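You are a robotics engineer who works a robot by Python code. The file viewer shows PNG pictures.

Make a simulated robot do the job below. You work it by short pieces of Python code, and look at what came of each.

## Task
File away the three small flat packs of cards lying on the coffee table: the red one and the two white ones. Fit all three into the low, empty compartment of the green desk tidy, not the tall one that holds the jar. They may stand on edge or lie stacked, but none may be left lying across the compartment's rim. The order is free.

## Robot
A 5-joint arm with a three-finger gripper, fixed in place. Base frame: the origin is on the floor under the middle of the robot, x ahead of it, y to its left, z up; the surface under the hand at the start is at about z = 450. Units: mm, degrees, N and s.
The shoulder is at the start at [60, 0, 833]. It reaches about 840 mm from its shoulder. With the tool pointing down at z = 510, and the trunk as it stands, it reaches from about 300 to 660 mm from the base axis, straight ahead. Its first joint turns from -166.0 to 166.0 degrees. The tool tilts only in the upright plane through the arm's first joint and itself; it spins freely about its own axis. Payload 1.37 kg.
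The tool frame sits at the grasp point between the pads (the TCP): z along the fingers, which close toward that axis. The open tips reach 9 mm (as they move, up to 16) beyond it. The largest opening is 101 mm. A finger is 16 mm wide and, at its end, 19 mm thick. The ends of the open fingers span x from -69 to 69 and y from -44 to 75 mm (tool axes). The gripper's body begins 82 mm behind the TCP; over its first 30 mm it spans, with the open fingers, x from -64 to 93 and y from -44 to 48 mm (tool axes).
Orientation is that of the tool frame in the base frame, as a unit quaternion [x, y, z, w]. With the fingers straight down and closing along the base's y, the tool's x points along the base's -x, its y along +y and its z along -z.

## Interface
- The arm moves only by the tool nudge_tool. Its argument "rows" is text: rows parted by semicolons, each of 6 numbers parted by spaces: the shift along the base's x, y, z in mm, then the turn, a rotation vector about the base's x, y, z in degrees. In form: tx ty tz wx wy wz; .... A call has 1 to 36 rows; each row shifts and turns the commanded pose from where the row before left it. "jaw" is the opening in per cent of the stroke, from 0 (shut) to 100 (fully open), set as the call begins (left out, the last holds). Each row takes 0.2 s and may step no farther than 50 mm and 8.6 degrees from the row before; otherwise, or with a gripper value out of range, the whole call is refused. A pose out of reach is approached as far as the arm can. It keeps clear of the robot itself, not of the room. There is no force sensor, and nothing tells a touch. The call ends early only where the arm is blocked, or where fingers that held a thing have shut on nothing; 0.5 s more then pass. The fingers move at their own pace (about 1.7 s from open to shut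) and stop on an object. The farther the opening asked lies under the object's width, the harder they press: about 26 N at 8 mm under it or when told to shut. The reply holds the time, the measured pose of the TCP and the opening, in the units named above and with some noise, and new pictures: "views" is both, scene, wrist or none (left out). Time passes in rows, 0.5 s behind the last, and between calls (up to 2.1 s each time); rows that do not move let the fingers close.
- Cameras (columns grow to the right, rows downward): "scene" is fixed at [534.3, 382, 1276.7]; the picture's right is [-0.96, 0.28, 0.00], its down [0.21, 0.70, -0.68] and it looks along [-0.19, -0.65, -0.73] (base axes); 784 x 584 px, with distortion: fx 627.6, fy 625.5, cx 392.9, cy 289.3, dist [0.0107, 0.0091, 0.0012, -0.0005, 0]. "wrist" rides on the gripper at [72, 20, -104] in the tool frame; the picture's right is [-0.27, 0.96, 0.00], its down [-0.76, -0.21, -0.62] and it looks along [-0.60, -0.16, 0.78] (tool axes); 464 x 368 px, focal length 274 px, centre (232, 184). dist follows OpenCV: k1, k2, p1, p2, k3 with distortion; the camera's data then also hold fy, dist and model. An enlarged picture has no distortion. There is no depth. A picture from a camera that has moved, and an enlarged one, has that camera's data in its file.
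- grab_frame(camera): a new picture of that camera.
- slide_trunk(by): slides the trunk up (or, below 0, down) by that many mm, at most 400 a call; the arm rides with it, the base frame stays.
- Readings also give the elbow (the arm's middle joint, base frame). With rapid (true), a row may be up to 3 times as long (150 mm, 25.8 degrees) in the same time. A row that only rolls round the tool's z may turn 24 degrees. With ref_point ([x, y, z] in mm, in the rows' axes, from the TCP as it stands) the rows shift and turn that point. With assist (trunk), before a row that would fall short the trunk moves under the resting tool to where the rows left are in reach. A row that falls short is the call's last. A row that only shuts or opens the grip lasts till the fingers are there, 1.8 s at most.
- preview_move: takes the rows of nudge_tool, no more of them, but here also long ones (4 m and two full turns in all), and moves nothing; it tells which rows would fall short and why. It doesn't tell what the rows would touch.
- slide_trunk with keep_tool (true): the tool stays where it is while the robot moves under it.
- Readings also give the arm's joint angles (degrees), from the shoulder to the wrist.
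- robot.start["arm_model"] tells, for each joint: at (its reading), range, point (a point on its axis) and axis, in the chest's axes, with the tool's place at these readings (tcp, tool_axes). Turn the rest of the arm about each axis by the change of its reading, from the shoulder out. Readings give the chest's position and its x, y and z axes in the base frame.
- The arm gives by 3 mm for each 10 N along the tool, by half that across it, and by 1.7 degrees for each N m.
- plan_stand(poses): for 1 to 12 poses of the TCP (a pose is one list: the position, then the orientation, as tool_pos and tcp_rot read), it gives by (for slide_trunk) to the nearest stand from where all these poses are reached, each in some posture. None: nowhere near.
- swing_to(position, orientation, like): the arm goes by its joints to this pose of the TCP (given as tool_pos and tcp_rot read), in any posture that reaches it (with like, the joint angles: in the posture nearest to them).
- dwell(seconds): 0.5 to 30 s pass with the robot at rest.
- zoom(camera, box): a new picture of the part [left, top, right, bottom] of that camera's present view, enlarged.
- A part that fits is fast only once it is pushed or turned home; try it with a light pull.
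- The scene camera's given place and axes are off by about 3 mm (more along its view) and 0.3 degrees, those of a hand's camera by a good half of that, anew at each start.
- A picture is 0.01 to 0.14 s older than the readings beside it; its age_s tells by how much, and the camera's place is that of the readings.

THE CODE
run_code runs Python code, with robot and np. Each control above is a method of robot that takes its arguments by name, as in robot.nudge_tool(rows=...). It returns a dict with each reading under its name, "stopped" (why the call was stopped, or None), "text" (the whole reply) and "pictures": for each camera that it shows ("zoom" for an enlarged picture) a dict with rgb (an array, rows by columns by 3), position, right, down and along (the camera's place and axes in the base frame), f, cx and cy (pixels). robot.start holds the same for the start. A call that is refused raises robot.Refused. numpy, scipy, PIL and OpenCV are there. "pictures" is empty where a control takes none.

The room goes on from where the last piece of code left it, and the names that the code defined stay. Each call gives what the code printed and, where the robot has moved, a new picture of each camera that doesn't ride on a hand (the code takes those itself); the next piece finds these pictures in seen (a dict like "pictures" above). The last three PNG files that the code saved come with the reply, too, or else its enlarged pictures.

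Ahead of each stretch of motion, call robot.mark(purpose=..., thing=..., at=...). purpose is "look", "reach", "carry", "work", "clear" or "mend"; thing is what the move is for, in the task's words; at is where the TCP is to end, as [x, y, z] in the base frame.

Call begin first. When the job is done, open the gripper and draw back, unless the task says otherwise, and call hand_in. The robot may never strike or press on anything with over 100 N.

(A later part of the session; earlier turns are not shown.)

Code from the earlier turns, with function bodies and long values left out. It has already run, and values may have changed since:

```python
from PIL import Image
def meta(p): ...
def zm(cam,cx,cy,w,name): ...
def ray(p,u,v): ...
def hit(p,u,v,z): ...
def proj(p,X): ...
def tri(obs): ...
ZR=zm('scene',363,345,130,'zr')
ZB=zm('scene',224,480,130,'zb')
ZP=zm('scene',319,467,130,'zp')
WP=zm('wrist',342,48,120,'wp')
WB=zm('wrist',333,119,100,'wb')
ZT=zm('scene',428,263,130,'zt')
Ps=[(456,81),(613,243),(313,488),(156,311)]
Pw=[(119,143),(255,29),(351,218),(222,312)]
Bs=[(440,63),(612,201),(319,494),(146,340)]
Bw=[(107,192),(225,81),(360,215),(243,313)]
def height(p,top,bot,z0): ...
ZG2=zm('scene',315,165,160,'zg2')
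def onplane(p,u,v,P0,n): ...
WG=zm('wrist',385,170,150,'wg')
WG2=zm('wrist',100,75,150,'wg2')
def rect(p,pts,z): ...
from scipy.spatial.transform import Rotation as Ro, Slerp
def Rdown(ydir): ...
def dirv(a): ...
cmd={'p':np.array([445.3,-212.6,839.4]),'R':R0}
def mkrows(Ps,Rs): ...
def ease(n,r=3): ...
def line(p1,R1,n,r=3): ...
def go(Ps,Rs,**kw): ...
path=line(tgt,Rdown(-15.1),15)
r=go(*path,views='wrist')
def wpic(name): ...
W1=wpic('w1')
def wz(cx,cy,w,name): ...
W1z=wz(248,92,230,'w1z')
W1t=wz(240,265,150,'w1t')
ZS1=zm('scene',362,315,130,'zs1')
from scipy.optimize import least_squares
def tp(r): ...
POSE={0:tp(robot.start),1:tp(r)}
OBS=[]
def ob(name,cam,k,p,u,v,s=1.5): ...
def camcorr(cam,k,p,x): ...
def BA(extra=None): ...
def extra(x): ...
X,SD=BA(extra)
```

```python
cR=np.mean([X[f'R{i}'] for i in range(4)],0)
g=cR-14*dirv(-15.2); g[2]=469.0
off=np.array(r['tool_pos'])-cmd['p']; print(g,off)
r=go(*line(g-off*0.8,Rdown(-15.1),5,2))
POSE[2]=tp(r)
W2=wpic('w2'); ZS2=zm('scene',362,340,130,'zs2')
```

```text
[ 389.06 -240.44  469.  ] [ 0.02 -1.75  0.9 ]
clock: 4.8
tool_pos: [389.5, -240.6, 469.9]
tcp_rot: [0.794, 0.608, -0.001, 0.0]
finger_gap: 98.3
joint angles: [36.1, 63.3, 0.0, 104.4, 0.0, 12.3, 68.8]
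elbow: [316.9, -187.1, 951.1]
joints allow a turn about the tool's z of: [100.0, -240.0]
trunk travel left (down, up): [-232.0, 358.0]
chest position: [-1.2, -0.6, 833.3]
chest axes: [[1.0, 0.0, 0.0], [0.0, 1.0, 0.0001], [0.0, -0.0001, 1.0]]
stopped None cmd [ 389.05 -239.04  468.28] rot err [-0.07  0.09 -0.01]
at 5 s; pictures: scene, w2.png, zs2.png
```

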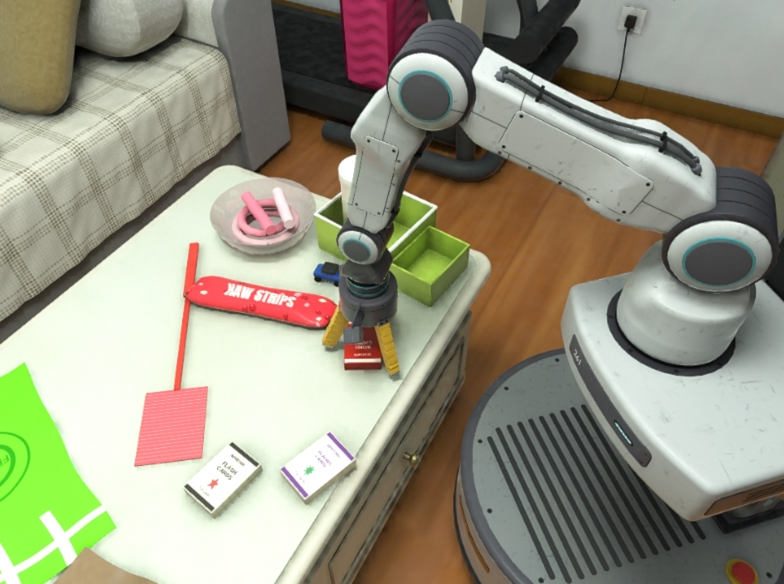

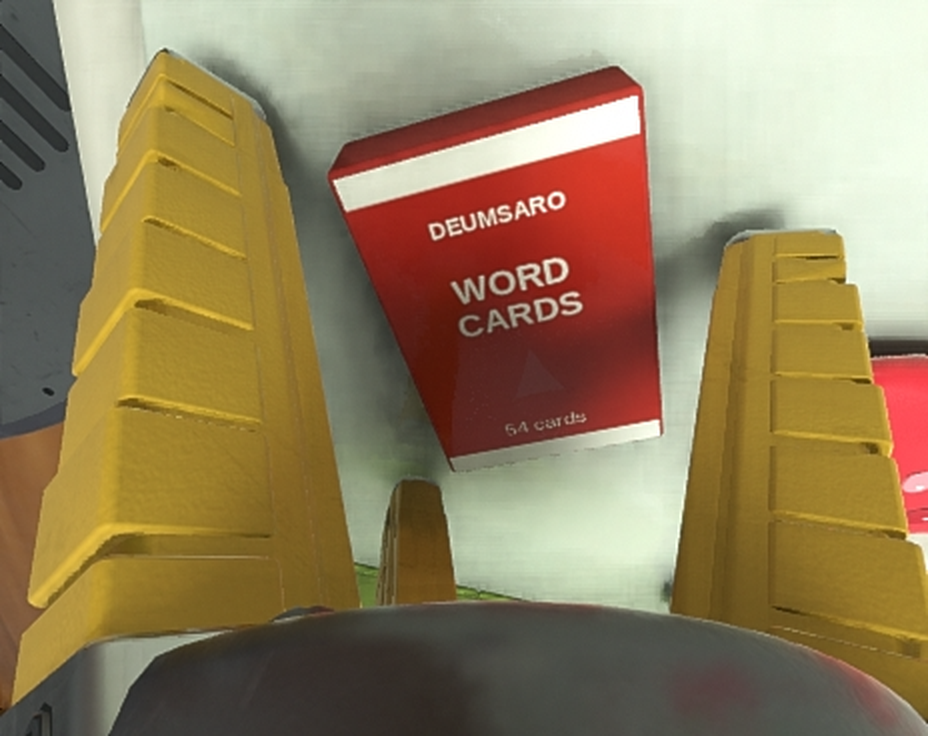

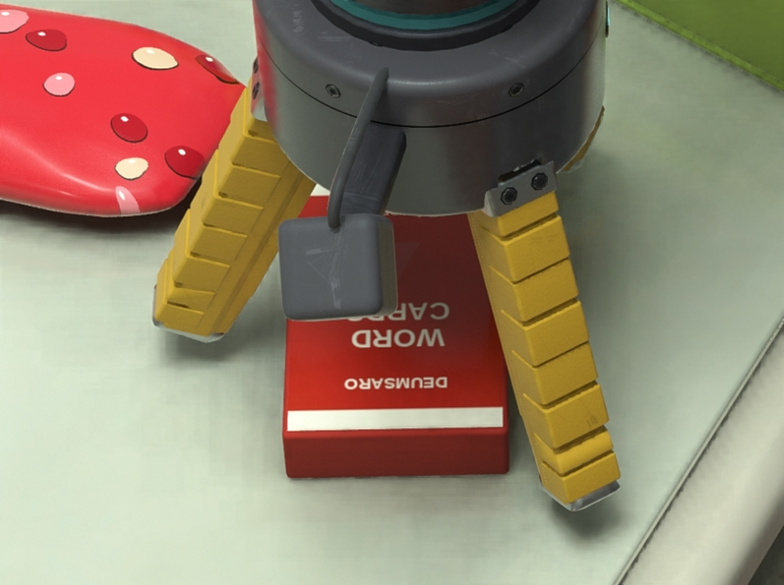

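```python
for i,b in enumerate([(639,95),(334,181),(456,471),(660,434)]): ob(f'R{i}','w',2,W2,*b,1.5)
ob('g:s:-30:1','s',2,ZS2,509,195);ob('g:s:-30:-1','s',2,ZS2,540,181);ob('g:t:-30:1','s',2,ZS2,567,504,2);ob('g:t:-30:-1','s',2,ZS2,618,480,2)
X,SD=BA(extra)
for k in ['s','w','gt','R0','R1','R2','R3','Tb','Tt']: print(k,X[k],SD[k])
T,R=POSE[2]
print(R.inv().apply(np.array([X[f'R{i}'] for i in range(4)])-T))
r=go([cmd['p']],[cmd['R']],jaw=70)
POSE[3]=tp(r)
W3=wpic('w3'); ZS3=zm('scene',362,340,130,'zs3')
```

```text
cost 29.75959649628225 n 141 max 1.985748406839486
s [-3.7  -1.15  3.2  -0.09 -0.26  0.05] [1.45 2.55 1.99 0.12 0.07 0.13]
w [ 0.39  0.48  0.77  0.01 -0.29  0.  ] [0.47 0.35 1.56 0.11 0.1  0.11]
gt [77.31  7.53 -2.84] [0.36 0.18 1.63]
R0 [ 441.44 -210.81  467.75] [0.42 0.51 1.77]
R1 [ 386.22 -195.93  467.68] [0.43 0.5  1.77]
R2 [ 363.59 -279.72  467.7 ] [0.49 0.65 1.77]
R3 [ 418.58 -294.55  467.7 ] [0.46 0.68 1.78]
Tb [ 321.04 -369.27  447.95] [0.74 1.08 1.87]
Tt [ 320.8  -369.2   507.25] [0.75 1.13 1.84]
[[ 42.31  42.38   2.03]
 [ 42.28 -14.81   2.17]
 [-44.52 -14.81   2.29]
 [-44.49  42.14   2.22]]
clock: 5.7
tool_pos: [389.3, -240.7, 469.7]
tcp_rot: [0.794, 0.608, -0.001, 0.0]
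finger_gap: 79.8
joint angles: [36.1, 63.4, 0.0, 104.4, 0.0, 12.3, 68.8]
elbow: [314.4, -188.0, 951.0]
joints allow a turn about the tool's z of: [100.0, -240.0]
trunk travel left (down, up): [-232.0, 358.0]
chest position: [-1.2, -0.6, 833.3]
chest axes: [[1.0, 0.0, 0.0], [0.0, 1.0, 0.0001], [0.0, -0.0001, 1.0]]
stopped None cmd [ 389.05 -239.04  468.28] rot err [-0.07  0.09 -0.01]
at 6 s; pictures: scene, w3.png, zs3.png
```

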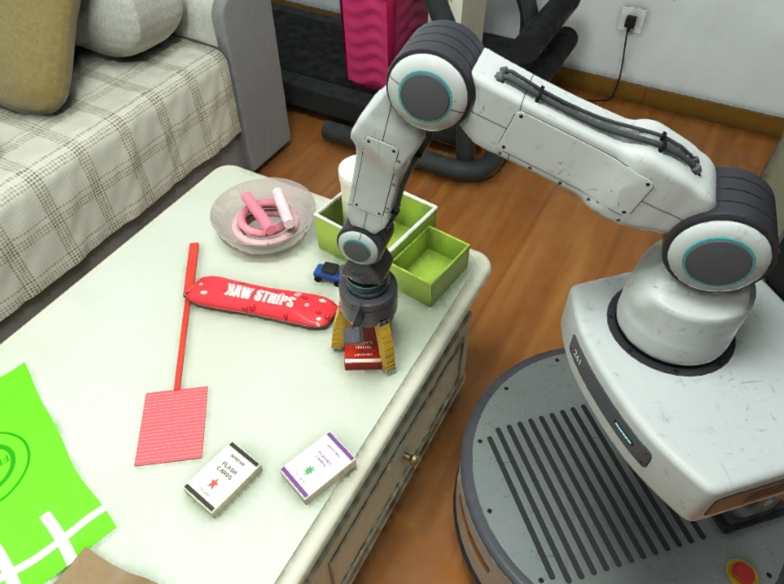

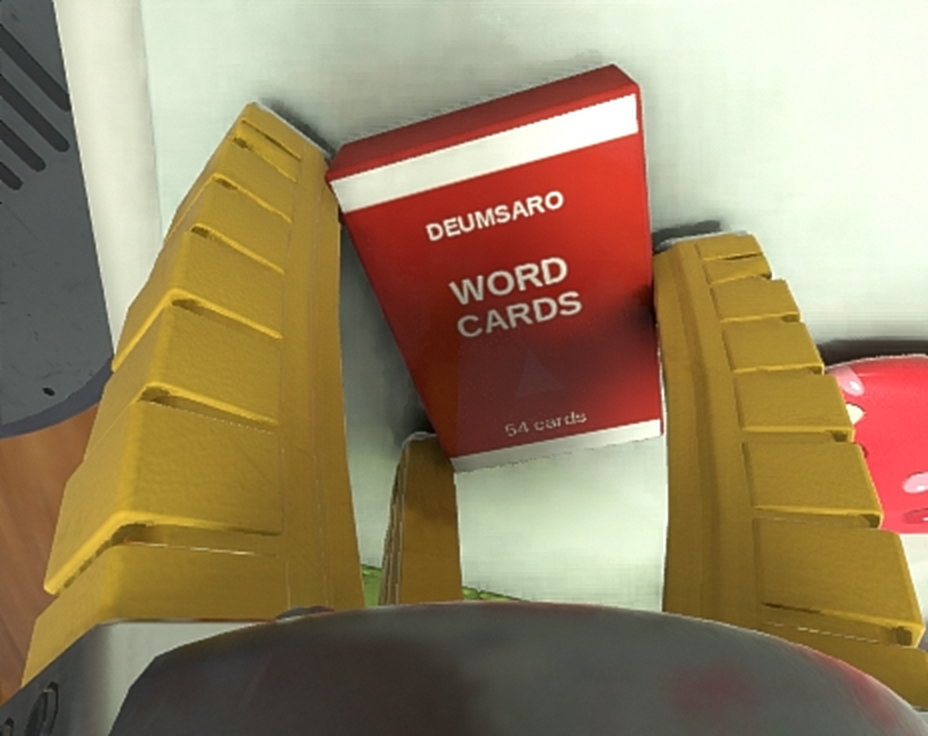

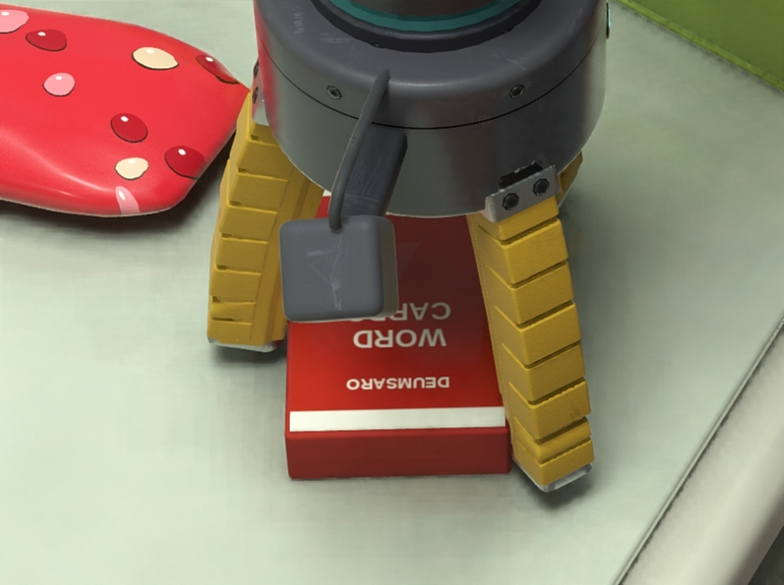

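```python
W3a=wz(380,165,160,'w3a')
W3b=wz(135,100,160,'w3b')
ZT2=zm('scene',428,263,110,'zt2')
```

```text
at 6 s; pictures: w3a.png, w3b.png, zt2.png
```

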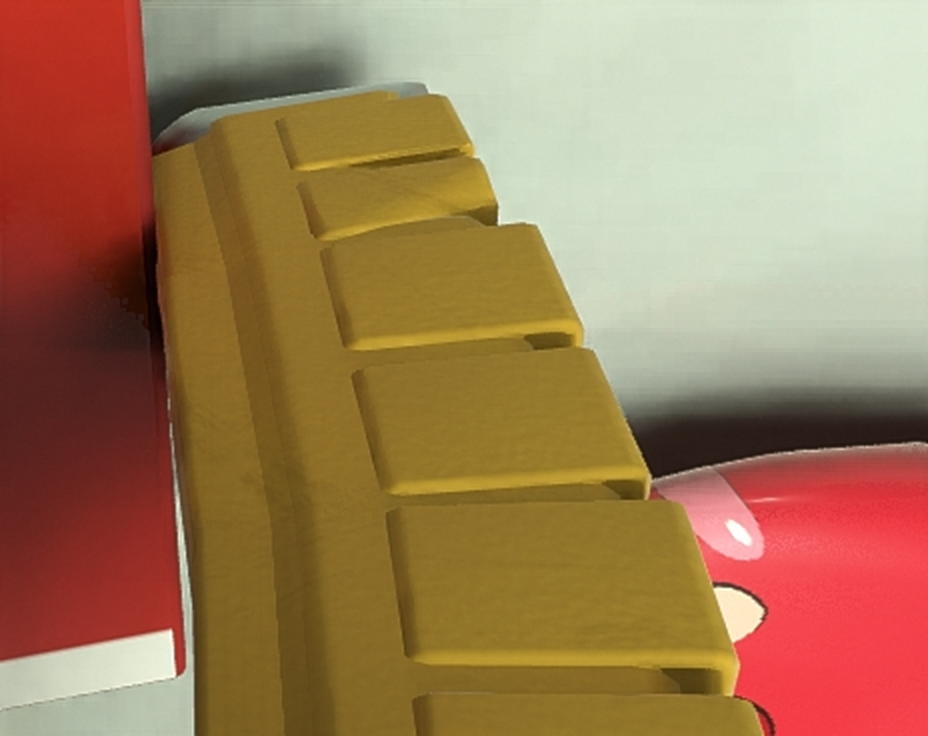

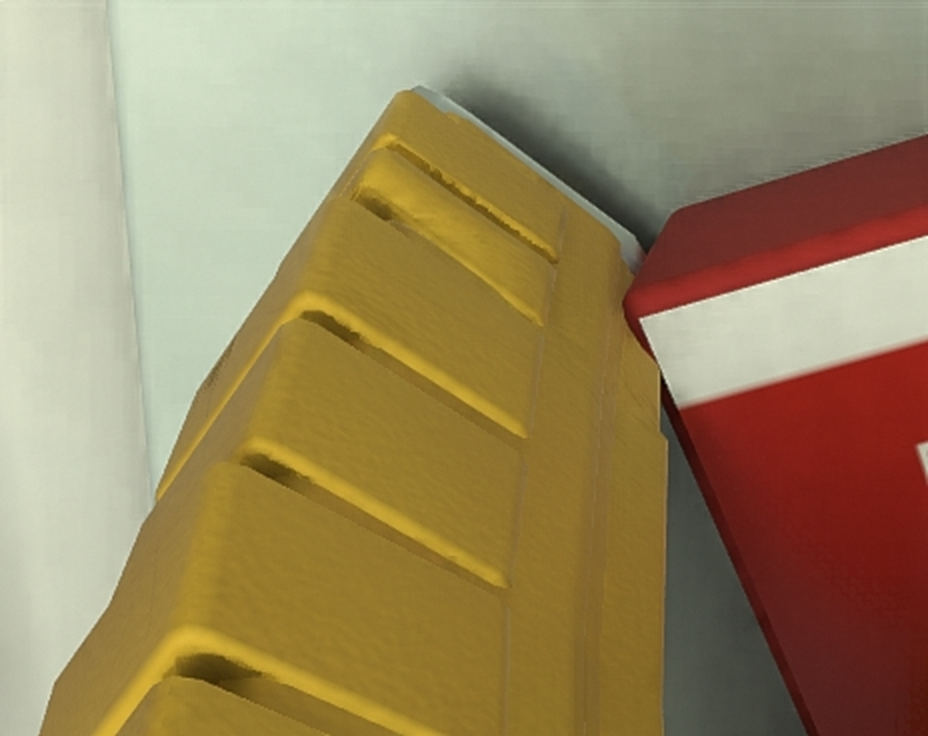

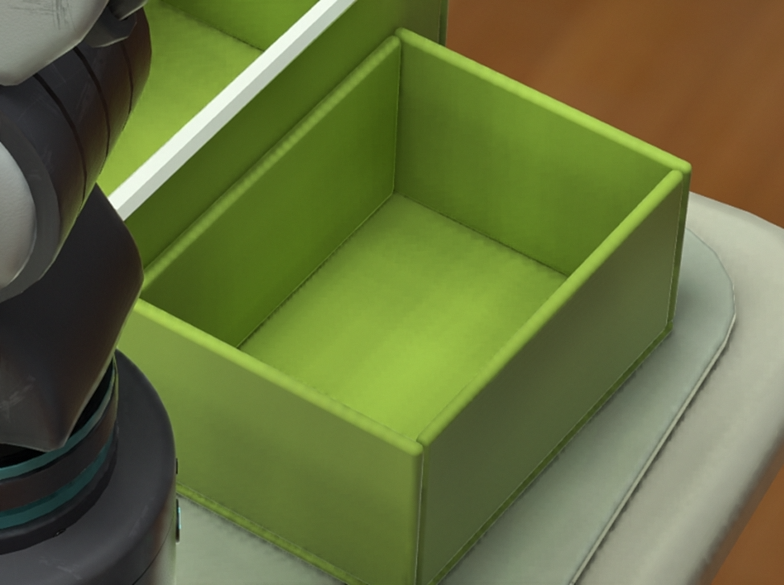

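```python
def toolcam(p,k):
    q=camcorr('w',k,p,{'w':X['w']}); T,R=POSE[k]; Ri=R.inv()
    q['position']=Ri.apply(q['position']-T)
    for a in ('right','down','along'): q[a]=Ri.apply(q[a])
    return q
q=toolcam(W3a,3); n=np.array([1.,0,0])
print('closed')
for uv,w in [((152,155),7),((200,108),6.5),((425,84),7),((445,97),7.5),((472,150),7.5),((497,205),7.5),((535,225),8),((582,330),8),((650,480),8.3),((738,665),8.6),((157,265),7),((175,450),7)]:
    print(uv,onplane(q,uv[0]/2,uv[1]/2,w*n,n))
print('open');q=toolcam(WG,0)
for uv,w in [((328,82),7),((395,33),6.5),((665,28),7),((692,48),7.5),((697,115),7.5),((700,195),7.5),((735,200),8),((755,335),8),((780,505),8.3),((845,700),8.6),((300,215),7)]:
    print(uv,onplane(q,uv[0]/2,uv[1]/2,w*n,n))
q=toolcam(W3,3)
print('pack',np.array([hit(q,u/2,v/2,2.3) for u,v in [(640,84),(325,177),(454,473),(663,435)]]))
print('pack bottom',np.array([hit(q,u/2,v/2,21.5) for u,v in [(616,63),(342,146)]]))
# compartment box fit with the corrected scene camera
ZTc=camcorr('s',0,ZT,X)
def boxpt(v,a,b,z): return np.array([v[0],v[1],z])+a*v[3]/2*dirv(v[2])+b*v[4]/2*dirv(v[2]-90)
zt=X['Tb'][2]
pts=[((1,1,1),(160,293)),((-1,1,1),(400,67)),((-1,-1,1),(645,185)),((1,-1,1),(416,425)),((1,1,0),(161,433)),((1,-1,0),(405,565)),((-1,-1,0),(629,323))]
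f=lambda v:np.concatenate([proj(ZTc,boxpt(v,a,b,zt+c*v[5]))-uv for (a,b,c),uv in pts])
sol=least_squares(f,[244,-369,37,122,88,59]);BX=sol.x;print(BX,sol.fun,zt)
eL=dirv(BX[2]);eS=dirv(BX[2]-90);C=np.array([BX[0],BX[1],0]);zr=zt+BX[5]
def loc(P): P=np.array(P);return np.stack([(P-C)@eL,(P-C)@eS,P[...,2]],-1)
for uv in [(178,293),(400,80),(627,189),(414,415)]: print('inner',loc(hit(ZTc,*uv,zr-0.5)))
print('floor',loc(hit(ZTc,394,208,zt+3)),loc(hit(ZTc,262,335,zt+3)),loc(hit(ZTc,540,280,zt+3)))
for uv in [(161,223),(150,215),(398,0),(380,0)]: print('tall',loc(hit(ZTc,*uv,zt+87)))
```

```text
closed
(152, 155) [ 7.   44.32  6.58]
(200, 108) [ 6.5  49.55 12.73]
(425, 84) [ 7.   64.17  7.66]
(445, 97) [ 7.5  64.24  4.38]
(472, 150) [ 7.5  63.   -3.22]
(497, 205) [  7.5   61.68 -10.26]
(535, 225) [  8.    62.33 -14.01]
(582, 330) [  8.    60.1  -25.06]
(650, 480) [  8.3   57.34 -38.29]
(738, 665) [  8.6   54.82 -51.09]
(157, 265) [ 7.   40.87 -7.84]
(175, 450) [  7.    36.79 -27.16]
open
(328, 82) [ 7.   57.43  4.18]
(395, 33) [ 6.5  63.83  9.36]
(665, 28) [ 7.   77.43  1.16]
(692, 48) [ 7.5  77.06 -2.67]
(697, 115) [  7.5   73.65 -10.  ]
(700, 195) [  7.5   69.85 -17.82]
(735, 200) [  8.    70.69 -19.61]
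(755, 335) [  8.    65.71 -30.99]
(780, 505) [  8.3   60.33 -43.11]
(845, 700) [  8.6   56.55 -54.62]
(300, 215) [  7.    50.47 -10.48]
pack [[ 42.99  43.03   2.3 ]
 [ 42.31 -15.66   2.3 ]
 [-45.4  -15.01   2.3 ]
 [-45.15  43.24   2.3 ]]
pack bottom [[ 43.    43.07  21.5 ]
 [ 42.36 -15.79  21.5 ]]
[ 244.87 -370.64   37.07  122.95   89.14   59.3 ] [ 0.19  0.3  -1.01 -0.18  0.62 -0.92 -1.82  0.71  0.91 -0.31  0.94 -0.53
  0.24  0.91] 447.95043884213965
inner [ 57.92  40.81 506.75]
inner [-57.1   41.22 506.75]
inner [-56.84 -40.96 506.75]
inner [ 57.68 -41.93 506.75]
floor [-58.66  42.04 450.95] [ 12.36  42.75 450.95] [-58.72 -13.2  450.95]
tall [ 60.77  44.55 534.95]
tall [ 59.99  49.07 534.95]
tall [-59.85  45.12 534.95]
tall [-56.63  49.52 534.95]
at 6 s; pictures: none, as the robot has not moved
```

```python
def bez(ctrl,R1,n,r=3,rs=(0,1)):
    from math import comb
    Pn=[cmd['p']]+[np.array(c,float) for c in ctrl];m=len(Pn)-1
    t=np.linspace(0,1,400);Q=sum(comb(m,i)*((1-t)**(m-i)*t**i)[:,None]*Pn[i] for i in range(m+1))
    L=np.r_[0,np.cumsum(np.linalg.norm(np.diff(Q,axis=0),axis=1))];L/=L[-1]
    s=ease(n,r);w=(R1*cmd['R'].inv()).as_rotvec()
    return [np.array([np.interp(a,L,Q[:,j]) for j in range(3)]) for a in s],[Ro.from_rotvec(w*np.clip((a-rs[0])/(rs[1]-rs[0]),0,1))*cmd['R'] for a in s]
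def wl(L,S,z): return C+L*eL+S*eS+[0,0,z]
RT=Rdown(BX[2]-90+0.2)
off=np.array(r['tool_pos'])-cmd['p']
hov=wl(1.3,-24.1,556)-off
p0=cmd['p']
path=bez([p0+[0,0,110],p0+[0,0,125],hov+[0,0,45],hov],RT,12,3,(0.1,0.85))
for p in path[0]: print(loc(p+off))
print(robot.preview_move(rows=mkrows(*path))['text'])
```

```text
[193.56 -16.6  479.27]
[193.31 -16.61 498.39]
[190.78 -16.71 526.95]
[181.06 -17.09 553.75]
[160.03 -17.91 572.8 ]
[133.1  -18.96 582.38]
[104.71 -20.07 586.21]
[ 76.05 -21.19 586.36]
[ 47.57 -22.3  583.25]
[ 19.99 -23.37 575.62]
[  4.43 -23.98 564.85]
[  1.3 -24.1 556. ]
every row is in reach
at 6 s; pictures: scene
```

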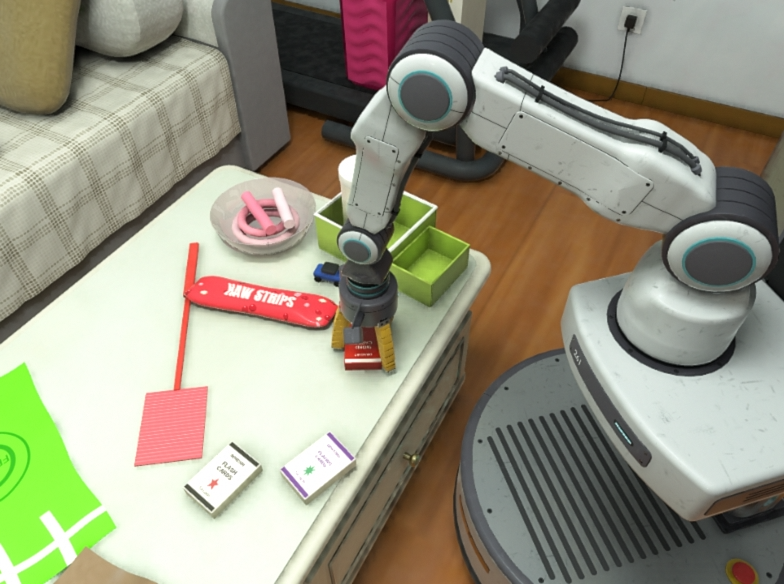

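```python
robot.mark(purpose='carry',thing='red pack of cards',at=[float(round(a)) for a in wl(1.3,-24.1,521)])
path=bez([p0+[0,0,95],p0+[0,0,110],hov+[0,0,28],hov],RT,12,3,(0.1,0.85))
r=go(*path); POSE[4]=tp(r); print(loc(r['tool_pos']))
W4=wpic('w4'); ZS4=zm('scene',432,245,150,'zs4')
```

```text
clock: 8.5
tool_pos: [230.1, -349.8, 554.4]
tcp_rot: [0.948, 0.319, 0.0, 0.0]
finger_gap: 79.8
joint angles: [64.0, 48.6, 0.0, 113.9, 0.0, 17.4, 78.8]
elbow: [181.8, -246.4, 1029.9]
joints allow a turn about the tool's z of: [90.0, -250.0]
trunk travel left (down, up): [-232.0, 358.0]
chest position: [-1.7, -0.9, 833.3]
chest axes: [[1.0, 0.0, 0.0005], [0.0, 1.0, 0.0005], [-0.0005, -0.0005, 1.0]]
stopped None cmd [ 231.12 -348.97  554.58] rot err [ 0.    0.   -0.08]
[  0.78 -25.53 554.4 ]
at 9 s; pictures: scene, w4.png, zs4.png
```

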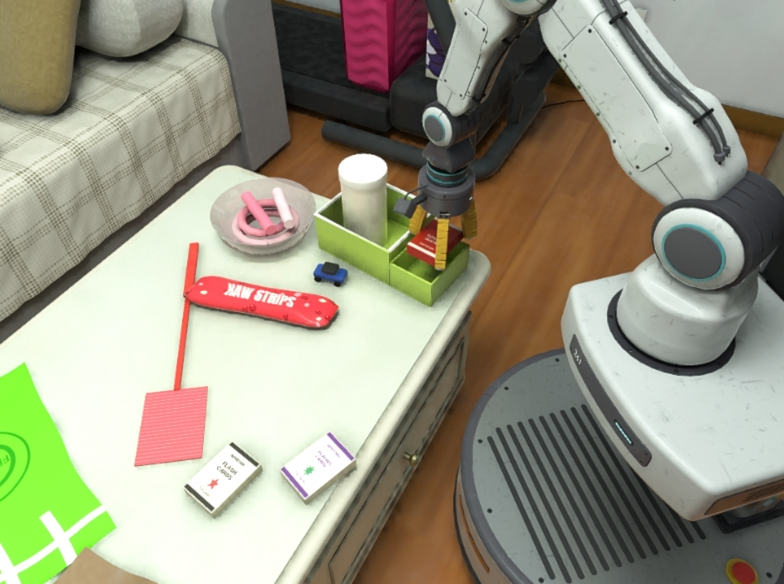

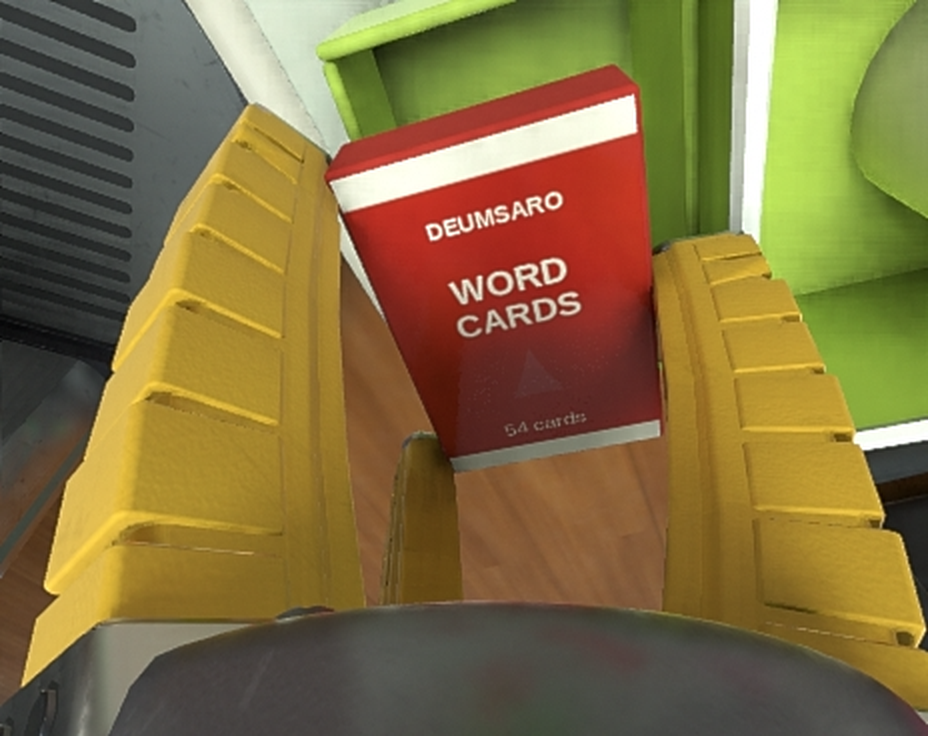

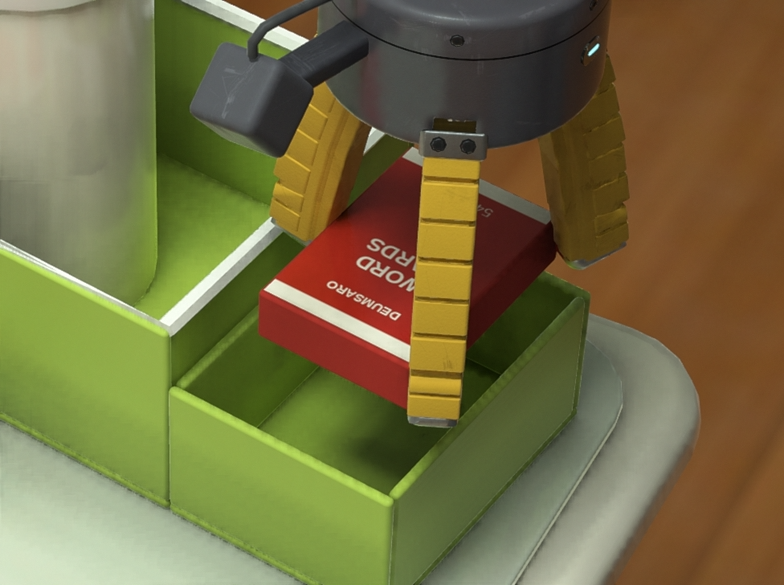

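```python
W4a=wz(195,40,100,'w4a')
W4b=wz(360,64,160,'w4b')
q=toolcam(W4,4)
dz=554.4-zr
print('rim outer corner',hit(q,316/2,46/2,dz+1),'inner',hit(q,333/2,61/2,dz+1.5),hit(q,363/2,139/2,dz+1.5),'outer',hit(q,349/2,142/2,dz+1))
print('tall',hit(q,734/2,2/2,dz-27.7+3),hit(q,729/2,230/2,dz-27.7+3),hit(q,749/2,2/2,dz-27.7),hit(q,741/2,230/2,dz-27.7),hit(q,777/2,2/2,dz-27.7),hit(q,761/2,230/2,dz-27.7))
T,R=POSE[4]
for a in [(61.5,-44.6,zr),(58.3,-41.5,zr),(0,44.6,535),(0,41.5,zr)]: print(a,R.inv().apply(wl(*a)-T))
```

```text
rim outer corner [ 59.7  -18.63  48.15] inner [ 55.58 -16.09  48.65] [ 36.35 -15.88  48.65] outer [ 36.74 -19.67  48.15]
tall [47.13 69.28 22.45] [-1.73 69.64 22.45] [46.95 70.88 19.45] [-0.77 71.3  19.45] [45.56 75.99 19.45] [-2.05 75.96 19.45]
(61.5, -44.6, np.float64(507.24655762833663)) [ 60.76 -18.94  47.15]
(58.3, -41.5, np.float64(507.24655762833663)) [ 57.55 -15.85  47.15]
(0, 44.6, 535) [-0.93 70.13 19.4 ]
(0, 41.5, np.float64(507.24655762833663)) [-0.93 67.03 47.15]
at 9 s; pictures: w4a.png, w4b.png
```

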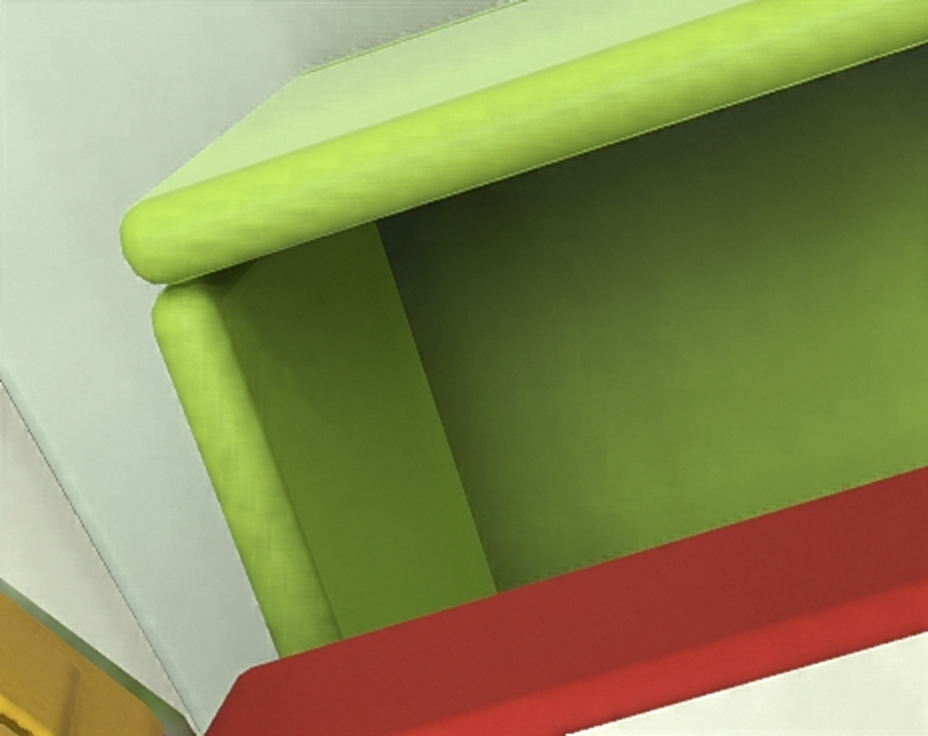

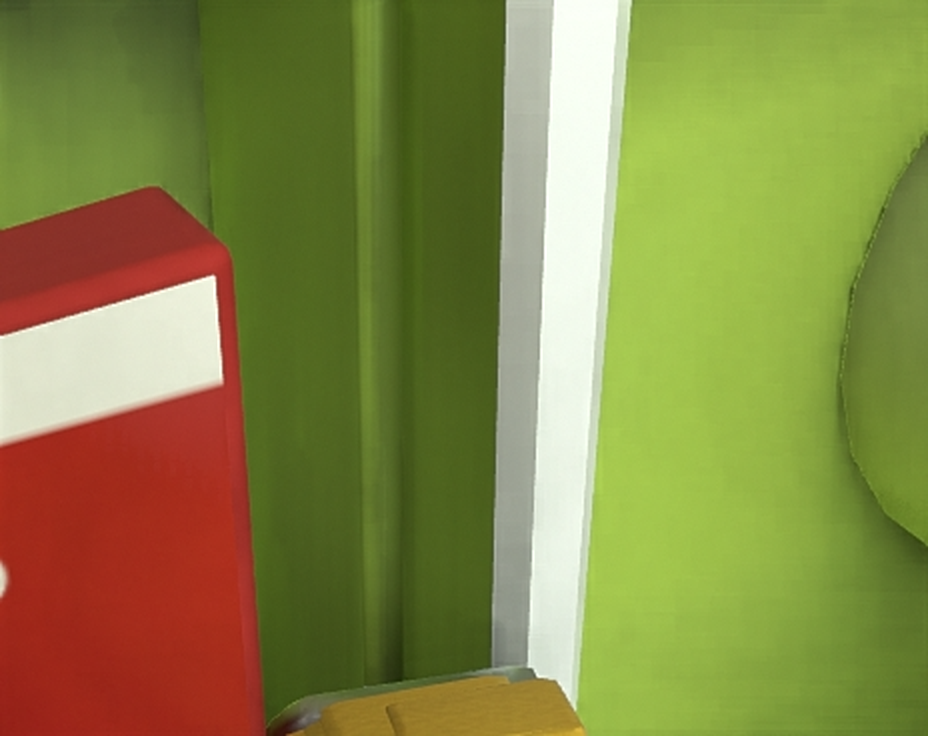

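```python
off=np.array(r['tool_pos'])-cmd['p']
r=go(*line(wl(1.0,-23.4,521.8)-off,RT,4,2)); POSE[5]=tp(r); print(loc(r['tool_pos']))
W5=wpic('w5'); W5a=wz(170,70,100,'w5a'); ZS5=zm('scene',432,255,130,'zs5')
```

```text
clock: 9.6
tool_pos: [232.0, -352.9, 524.4]
tcp_rot: [0.948, 0.32, 0.0, 0.0]
finger_gap: 79.8
joint angles: [63.8, 53.7, 0.0, 112.1, 0.0, 14.3, 78.9]
elbow: [188.3, -260.9, 1005.1]
joints allow a turn about the tool's z of: [90.0, -250.0]
trunk travel left (down, up): [-232.0, 358.0]
chest position: [-1.7, -0.8, 833.4]
chest axes: [[1.0, 0.0, 0.0006], [0.0, 1.0, 0.0004], [-0.0006, -0.0004, 1.0]]
stopped None cmd [ 232.58 -350.54  521.98] rot err [0.   0.   0.03]
[  0.43 -21.91 524.4 ]
at 10 s; pictures: scene, w5.png, w5a.png, zs5.png
```

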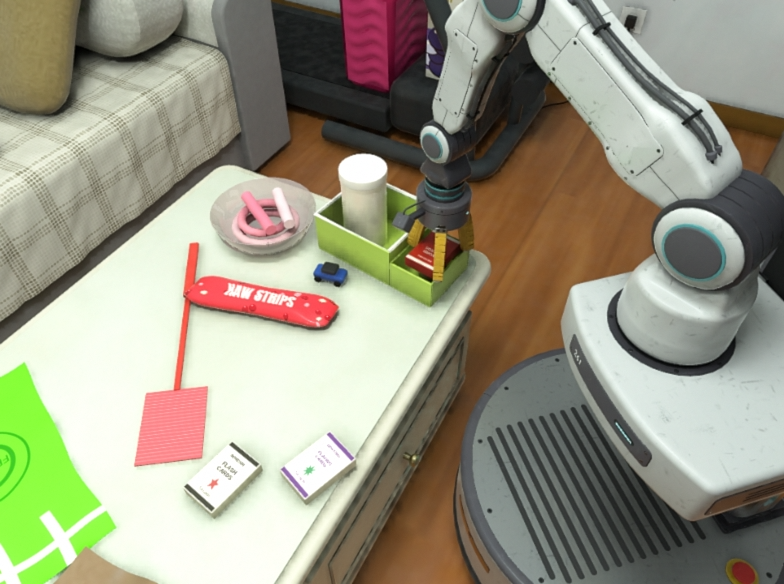

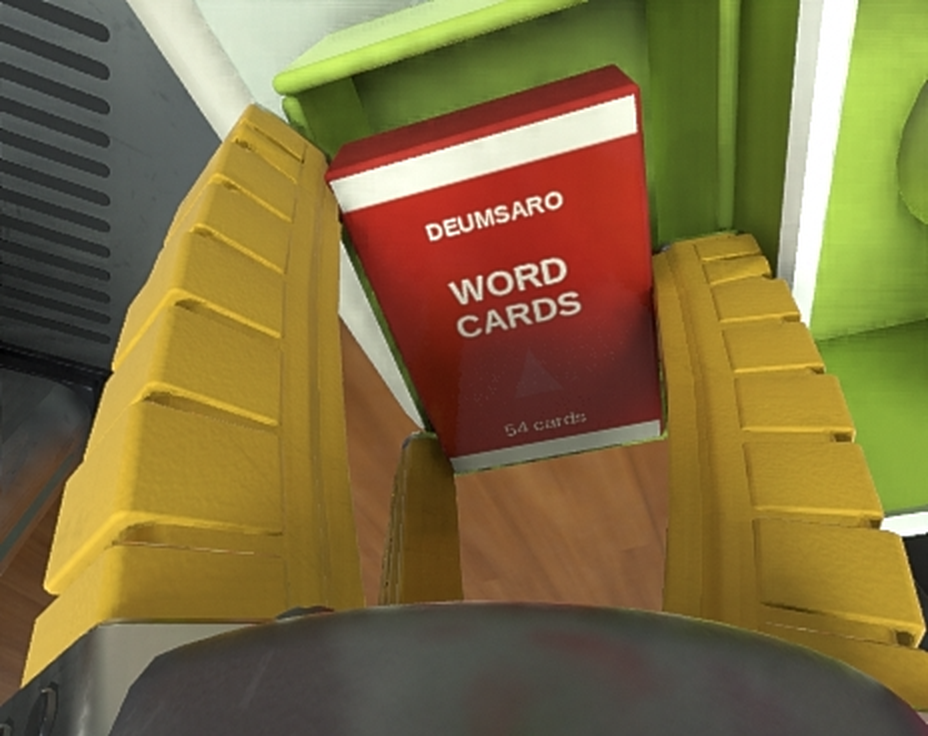

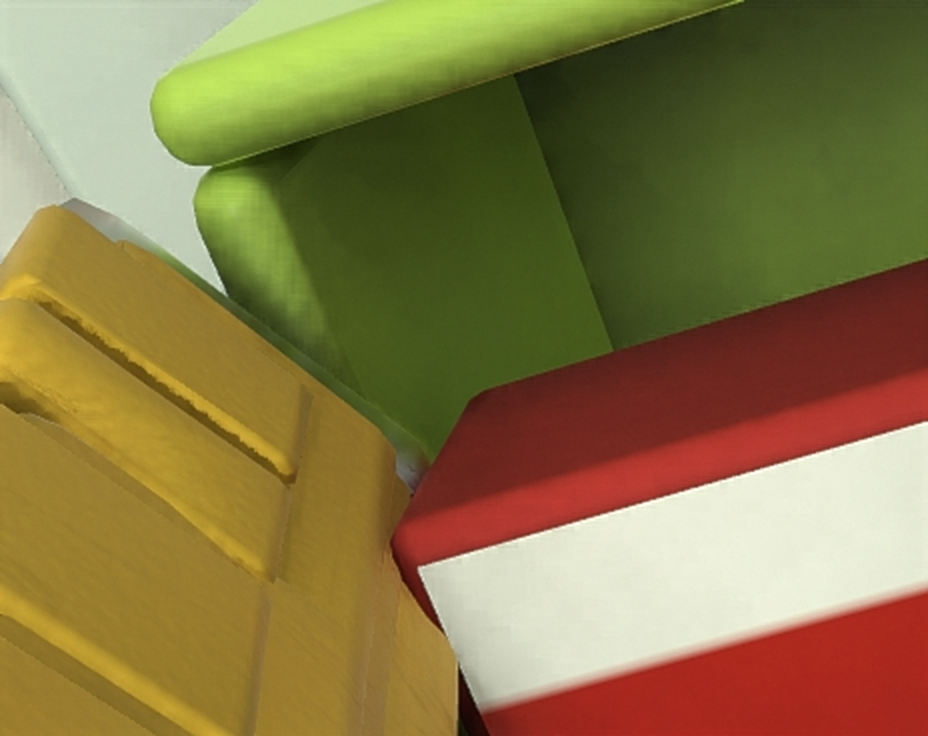

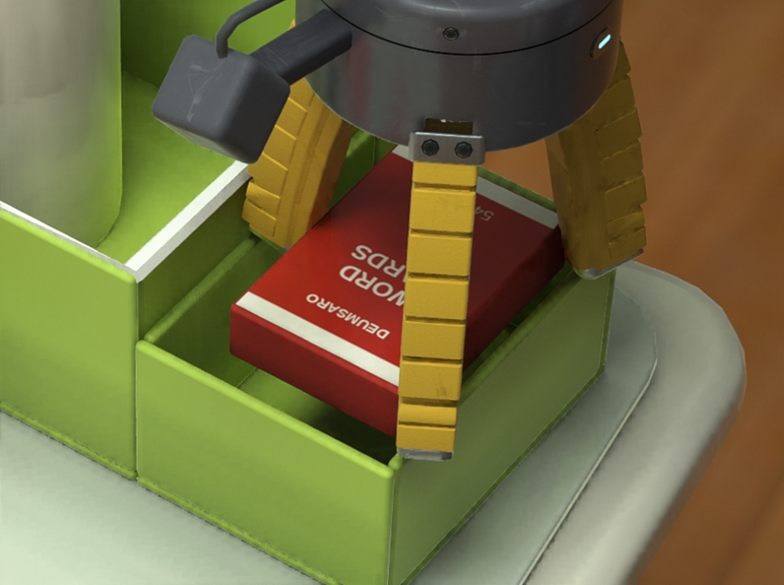

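```python
q=toolcam(W5a,5); dz=524.4-zr
print('near wall inner',hit(q,285/2,190/2,dz+1.5),hit(q,352/2,380/2,dz+1.5),'floor line',hit(q,513/2,76/2,dz+56),hit(q,612/2,348/2,dz+56),'pack',hit(q,475/2,393/2,21))
robot.mark(purpose='carry',thing='red pack of cards',at=[float(round(a)) for a in wl(0.5,-24,522)])
p1=cmd['p']-2.2*eS+[0,0,-2.0]
r=go([p1,p1,p1],[RT]*3,jaw=86); POSE[6]=tp(r); print(loc(r['tool_pos']))
W6=wpic('w6'); ZS6=zm('scene',432,255,130,'zs6')
```

```text
near wall inner [ 54.04 -18.61  18.65] [ 45.9  -19.21  18.65] floor line [ 48.46 -19.6   73.15] [ 31.77 -19.59  73.15] pack [ 43.34 -14.68  21.  ]
clock: 10.5
tool_pos: [230.1, -347.8, 520.0]
tcp_rot: [0.948, 0.319, -0.001, -0.001]
finger_gap: 84.9
joint angles: [63.9, 54.0, 0.0, 112.6, 0.0, 13.4, 78.8]
elbow: [188.0, -264.2, 1002.8]
joints allow a turn about the tool's z of: [90.0, -250.0]
trunk travel left (down, up): [-232.0, 358.0]
chest position: [-1.6, -0.9, 833.2]
chest axes: [[1.0, 0.0, 0.0005], [0.0, 1.0, 0.0005], [-0.0005, -0.0005, 1.0]]
stopped None cmd [ 231.26 -348.78  519.98] rot err [ 0.07  0.15 -0.08]
[  1.99 -27.13 520.  ]
at 11 s; pictures: scene, w6.png, zs6.png
```

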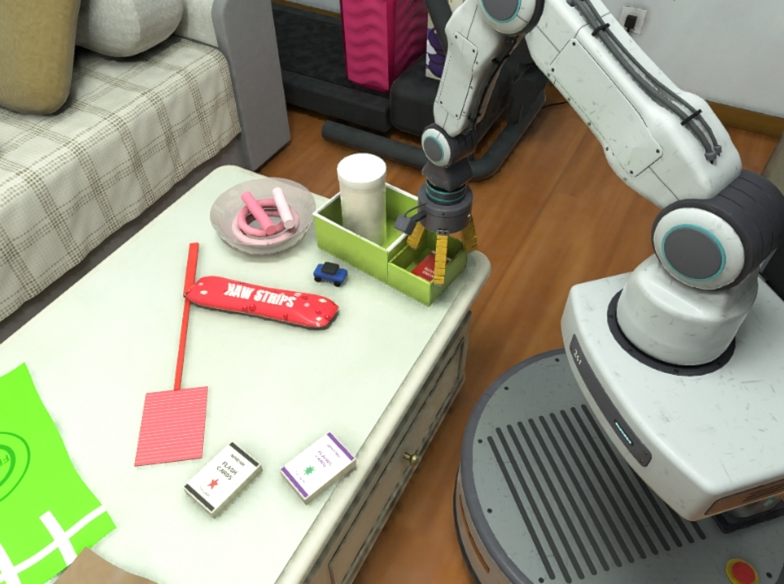

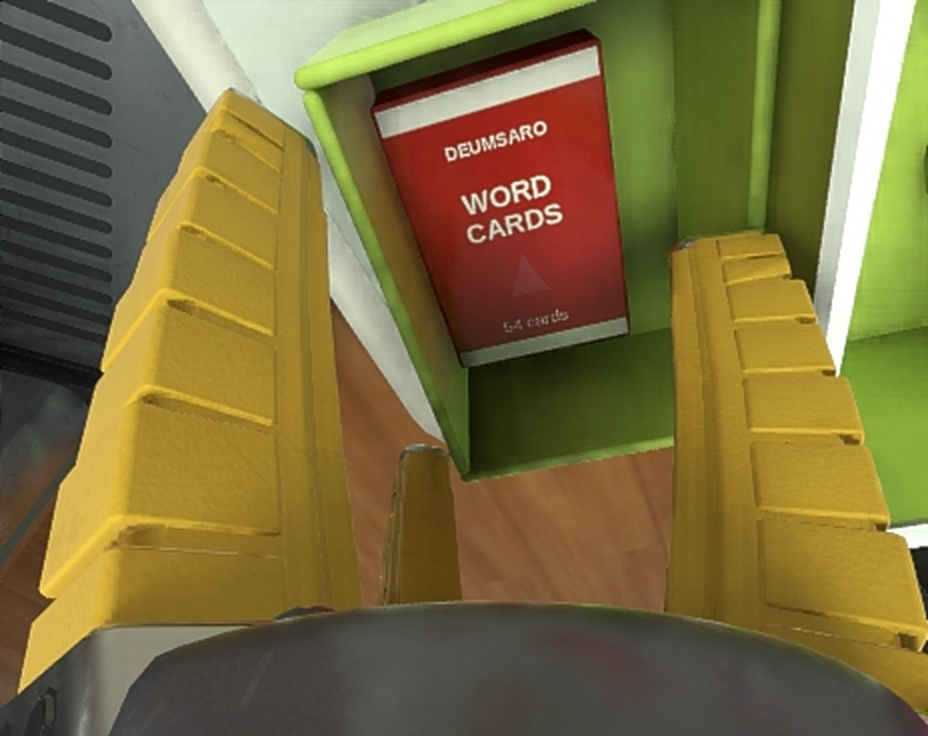

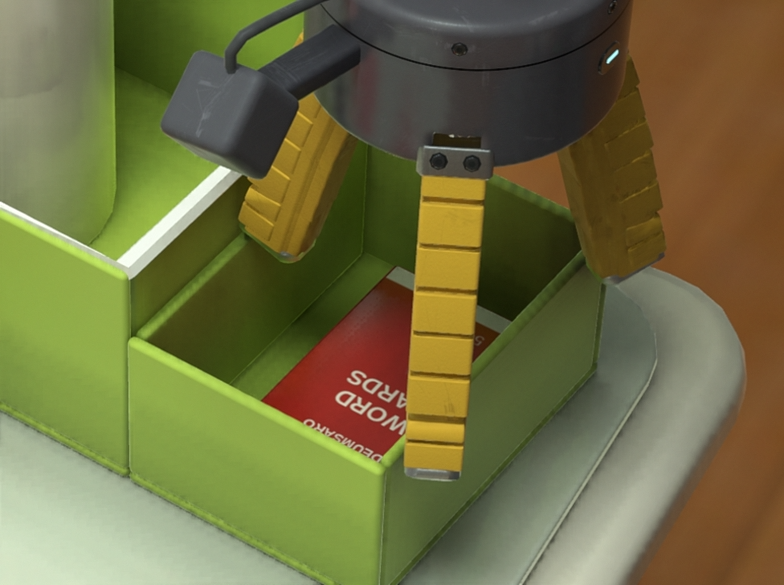

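```python
def packpose(c):
    Q=np.array([X[f'{c}{i}'] for i in range(4)]);d=(Q[2]-Q[1])+(Q[3]-Q[0])
    return Q.mean(0),np.degrees(np.arctan2(d[1],d[0]))
cP,aP=packpose('P');cB,aB=packpose('B');print(cP,aP,cB,aB)
up=cmd['p']+[0,0,48]
robot.mark(purpose='clear',thing='red pack of cards',at=[float(round(a)) for a in up])
r=go(*line(up,RT,3,2))
gP=cP-13.6*dirv(aP-90); gP[2]=470
robot.mark(purpose='reach',thing='white pack of cards (purple bands)',at=[float(round(a)) for a in gP])
h=gP+[0,0,48]
r=go(*bez([cmd['p']+[10,12,35],h+[0,0,70],h],Rdown(aP-90),13,3),jaw=100); POSE[7]=tp(r)
W7=wpic('w7'); W7z=wz(248,100,240,'w7z'); ZT7=zm('scene',428,263,130,'zt7')
```

```text
[517.16 -50.87 467.89] 25.87429488073635 [647.29 -71.29 467.76] 35.366688702968695
clock: 11.7
tool_pos: [230.8, -348.9, 568.6]
tcp_rot: [0.948, 0.319, 0.001, 0.001]
finger_gap: 84.9
joint angles: [63.8, 46.5, 0.0, 114.3, 0.0, 19.1, 78.9]
elbow: [180.6, -241.0, 1041.4]
joints allow a turn about the tool's z of: [90.0, -250.0]
trunk travel left (down, up): [-232.0, 358.0]
chest position: [-1.7, -0.8, 833.3]
chest axes: [[1.0, 0.0, 0.0005], [0.0, 1.0, 0.0004], [-0.0005, -0.0004, 1.0]]
stopped None cmd [ 231.26 -348.78  567.98] rot err [-0.07 -0.15 -0.08]
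clock: 15.3
tool_pos: [511.3, -41.1, 517.5]
tcp_rot: [0.975, 0.221, 0.0, 0.0]
finger_gap: 98.8
joint angles: [5.3, 59.4, 0.0, 95.2, 0.0, 25.5, 149.2]
elbow: [366.9, -28.7, 975.1]
joints allow a turn about the tool's z of: [20.0, -320.0]
trunk travel left (down, up): [-232.0, 358.0]
chest position: [-0.9, -0.1, 833.3]
chest axes: [[1.0, 0.0, -0.0003], [0.0, 1.0, -0.0005], [0.0003, 0.0005, 1.0]]
stopped None cmd [511.22 -38.64 518.  ] rot err [ 0.    0.   -0.33]
at 15 s; pictures: scene, w7.png, w7z.png, zt7.png
```

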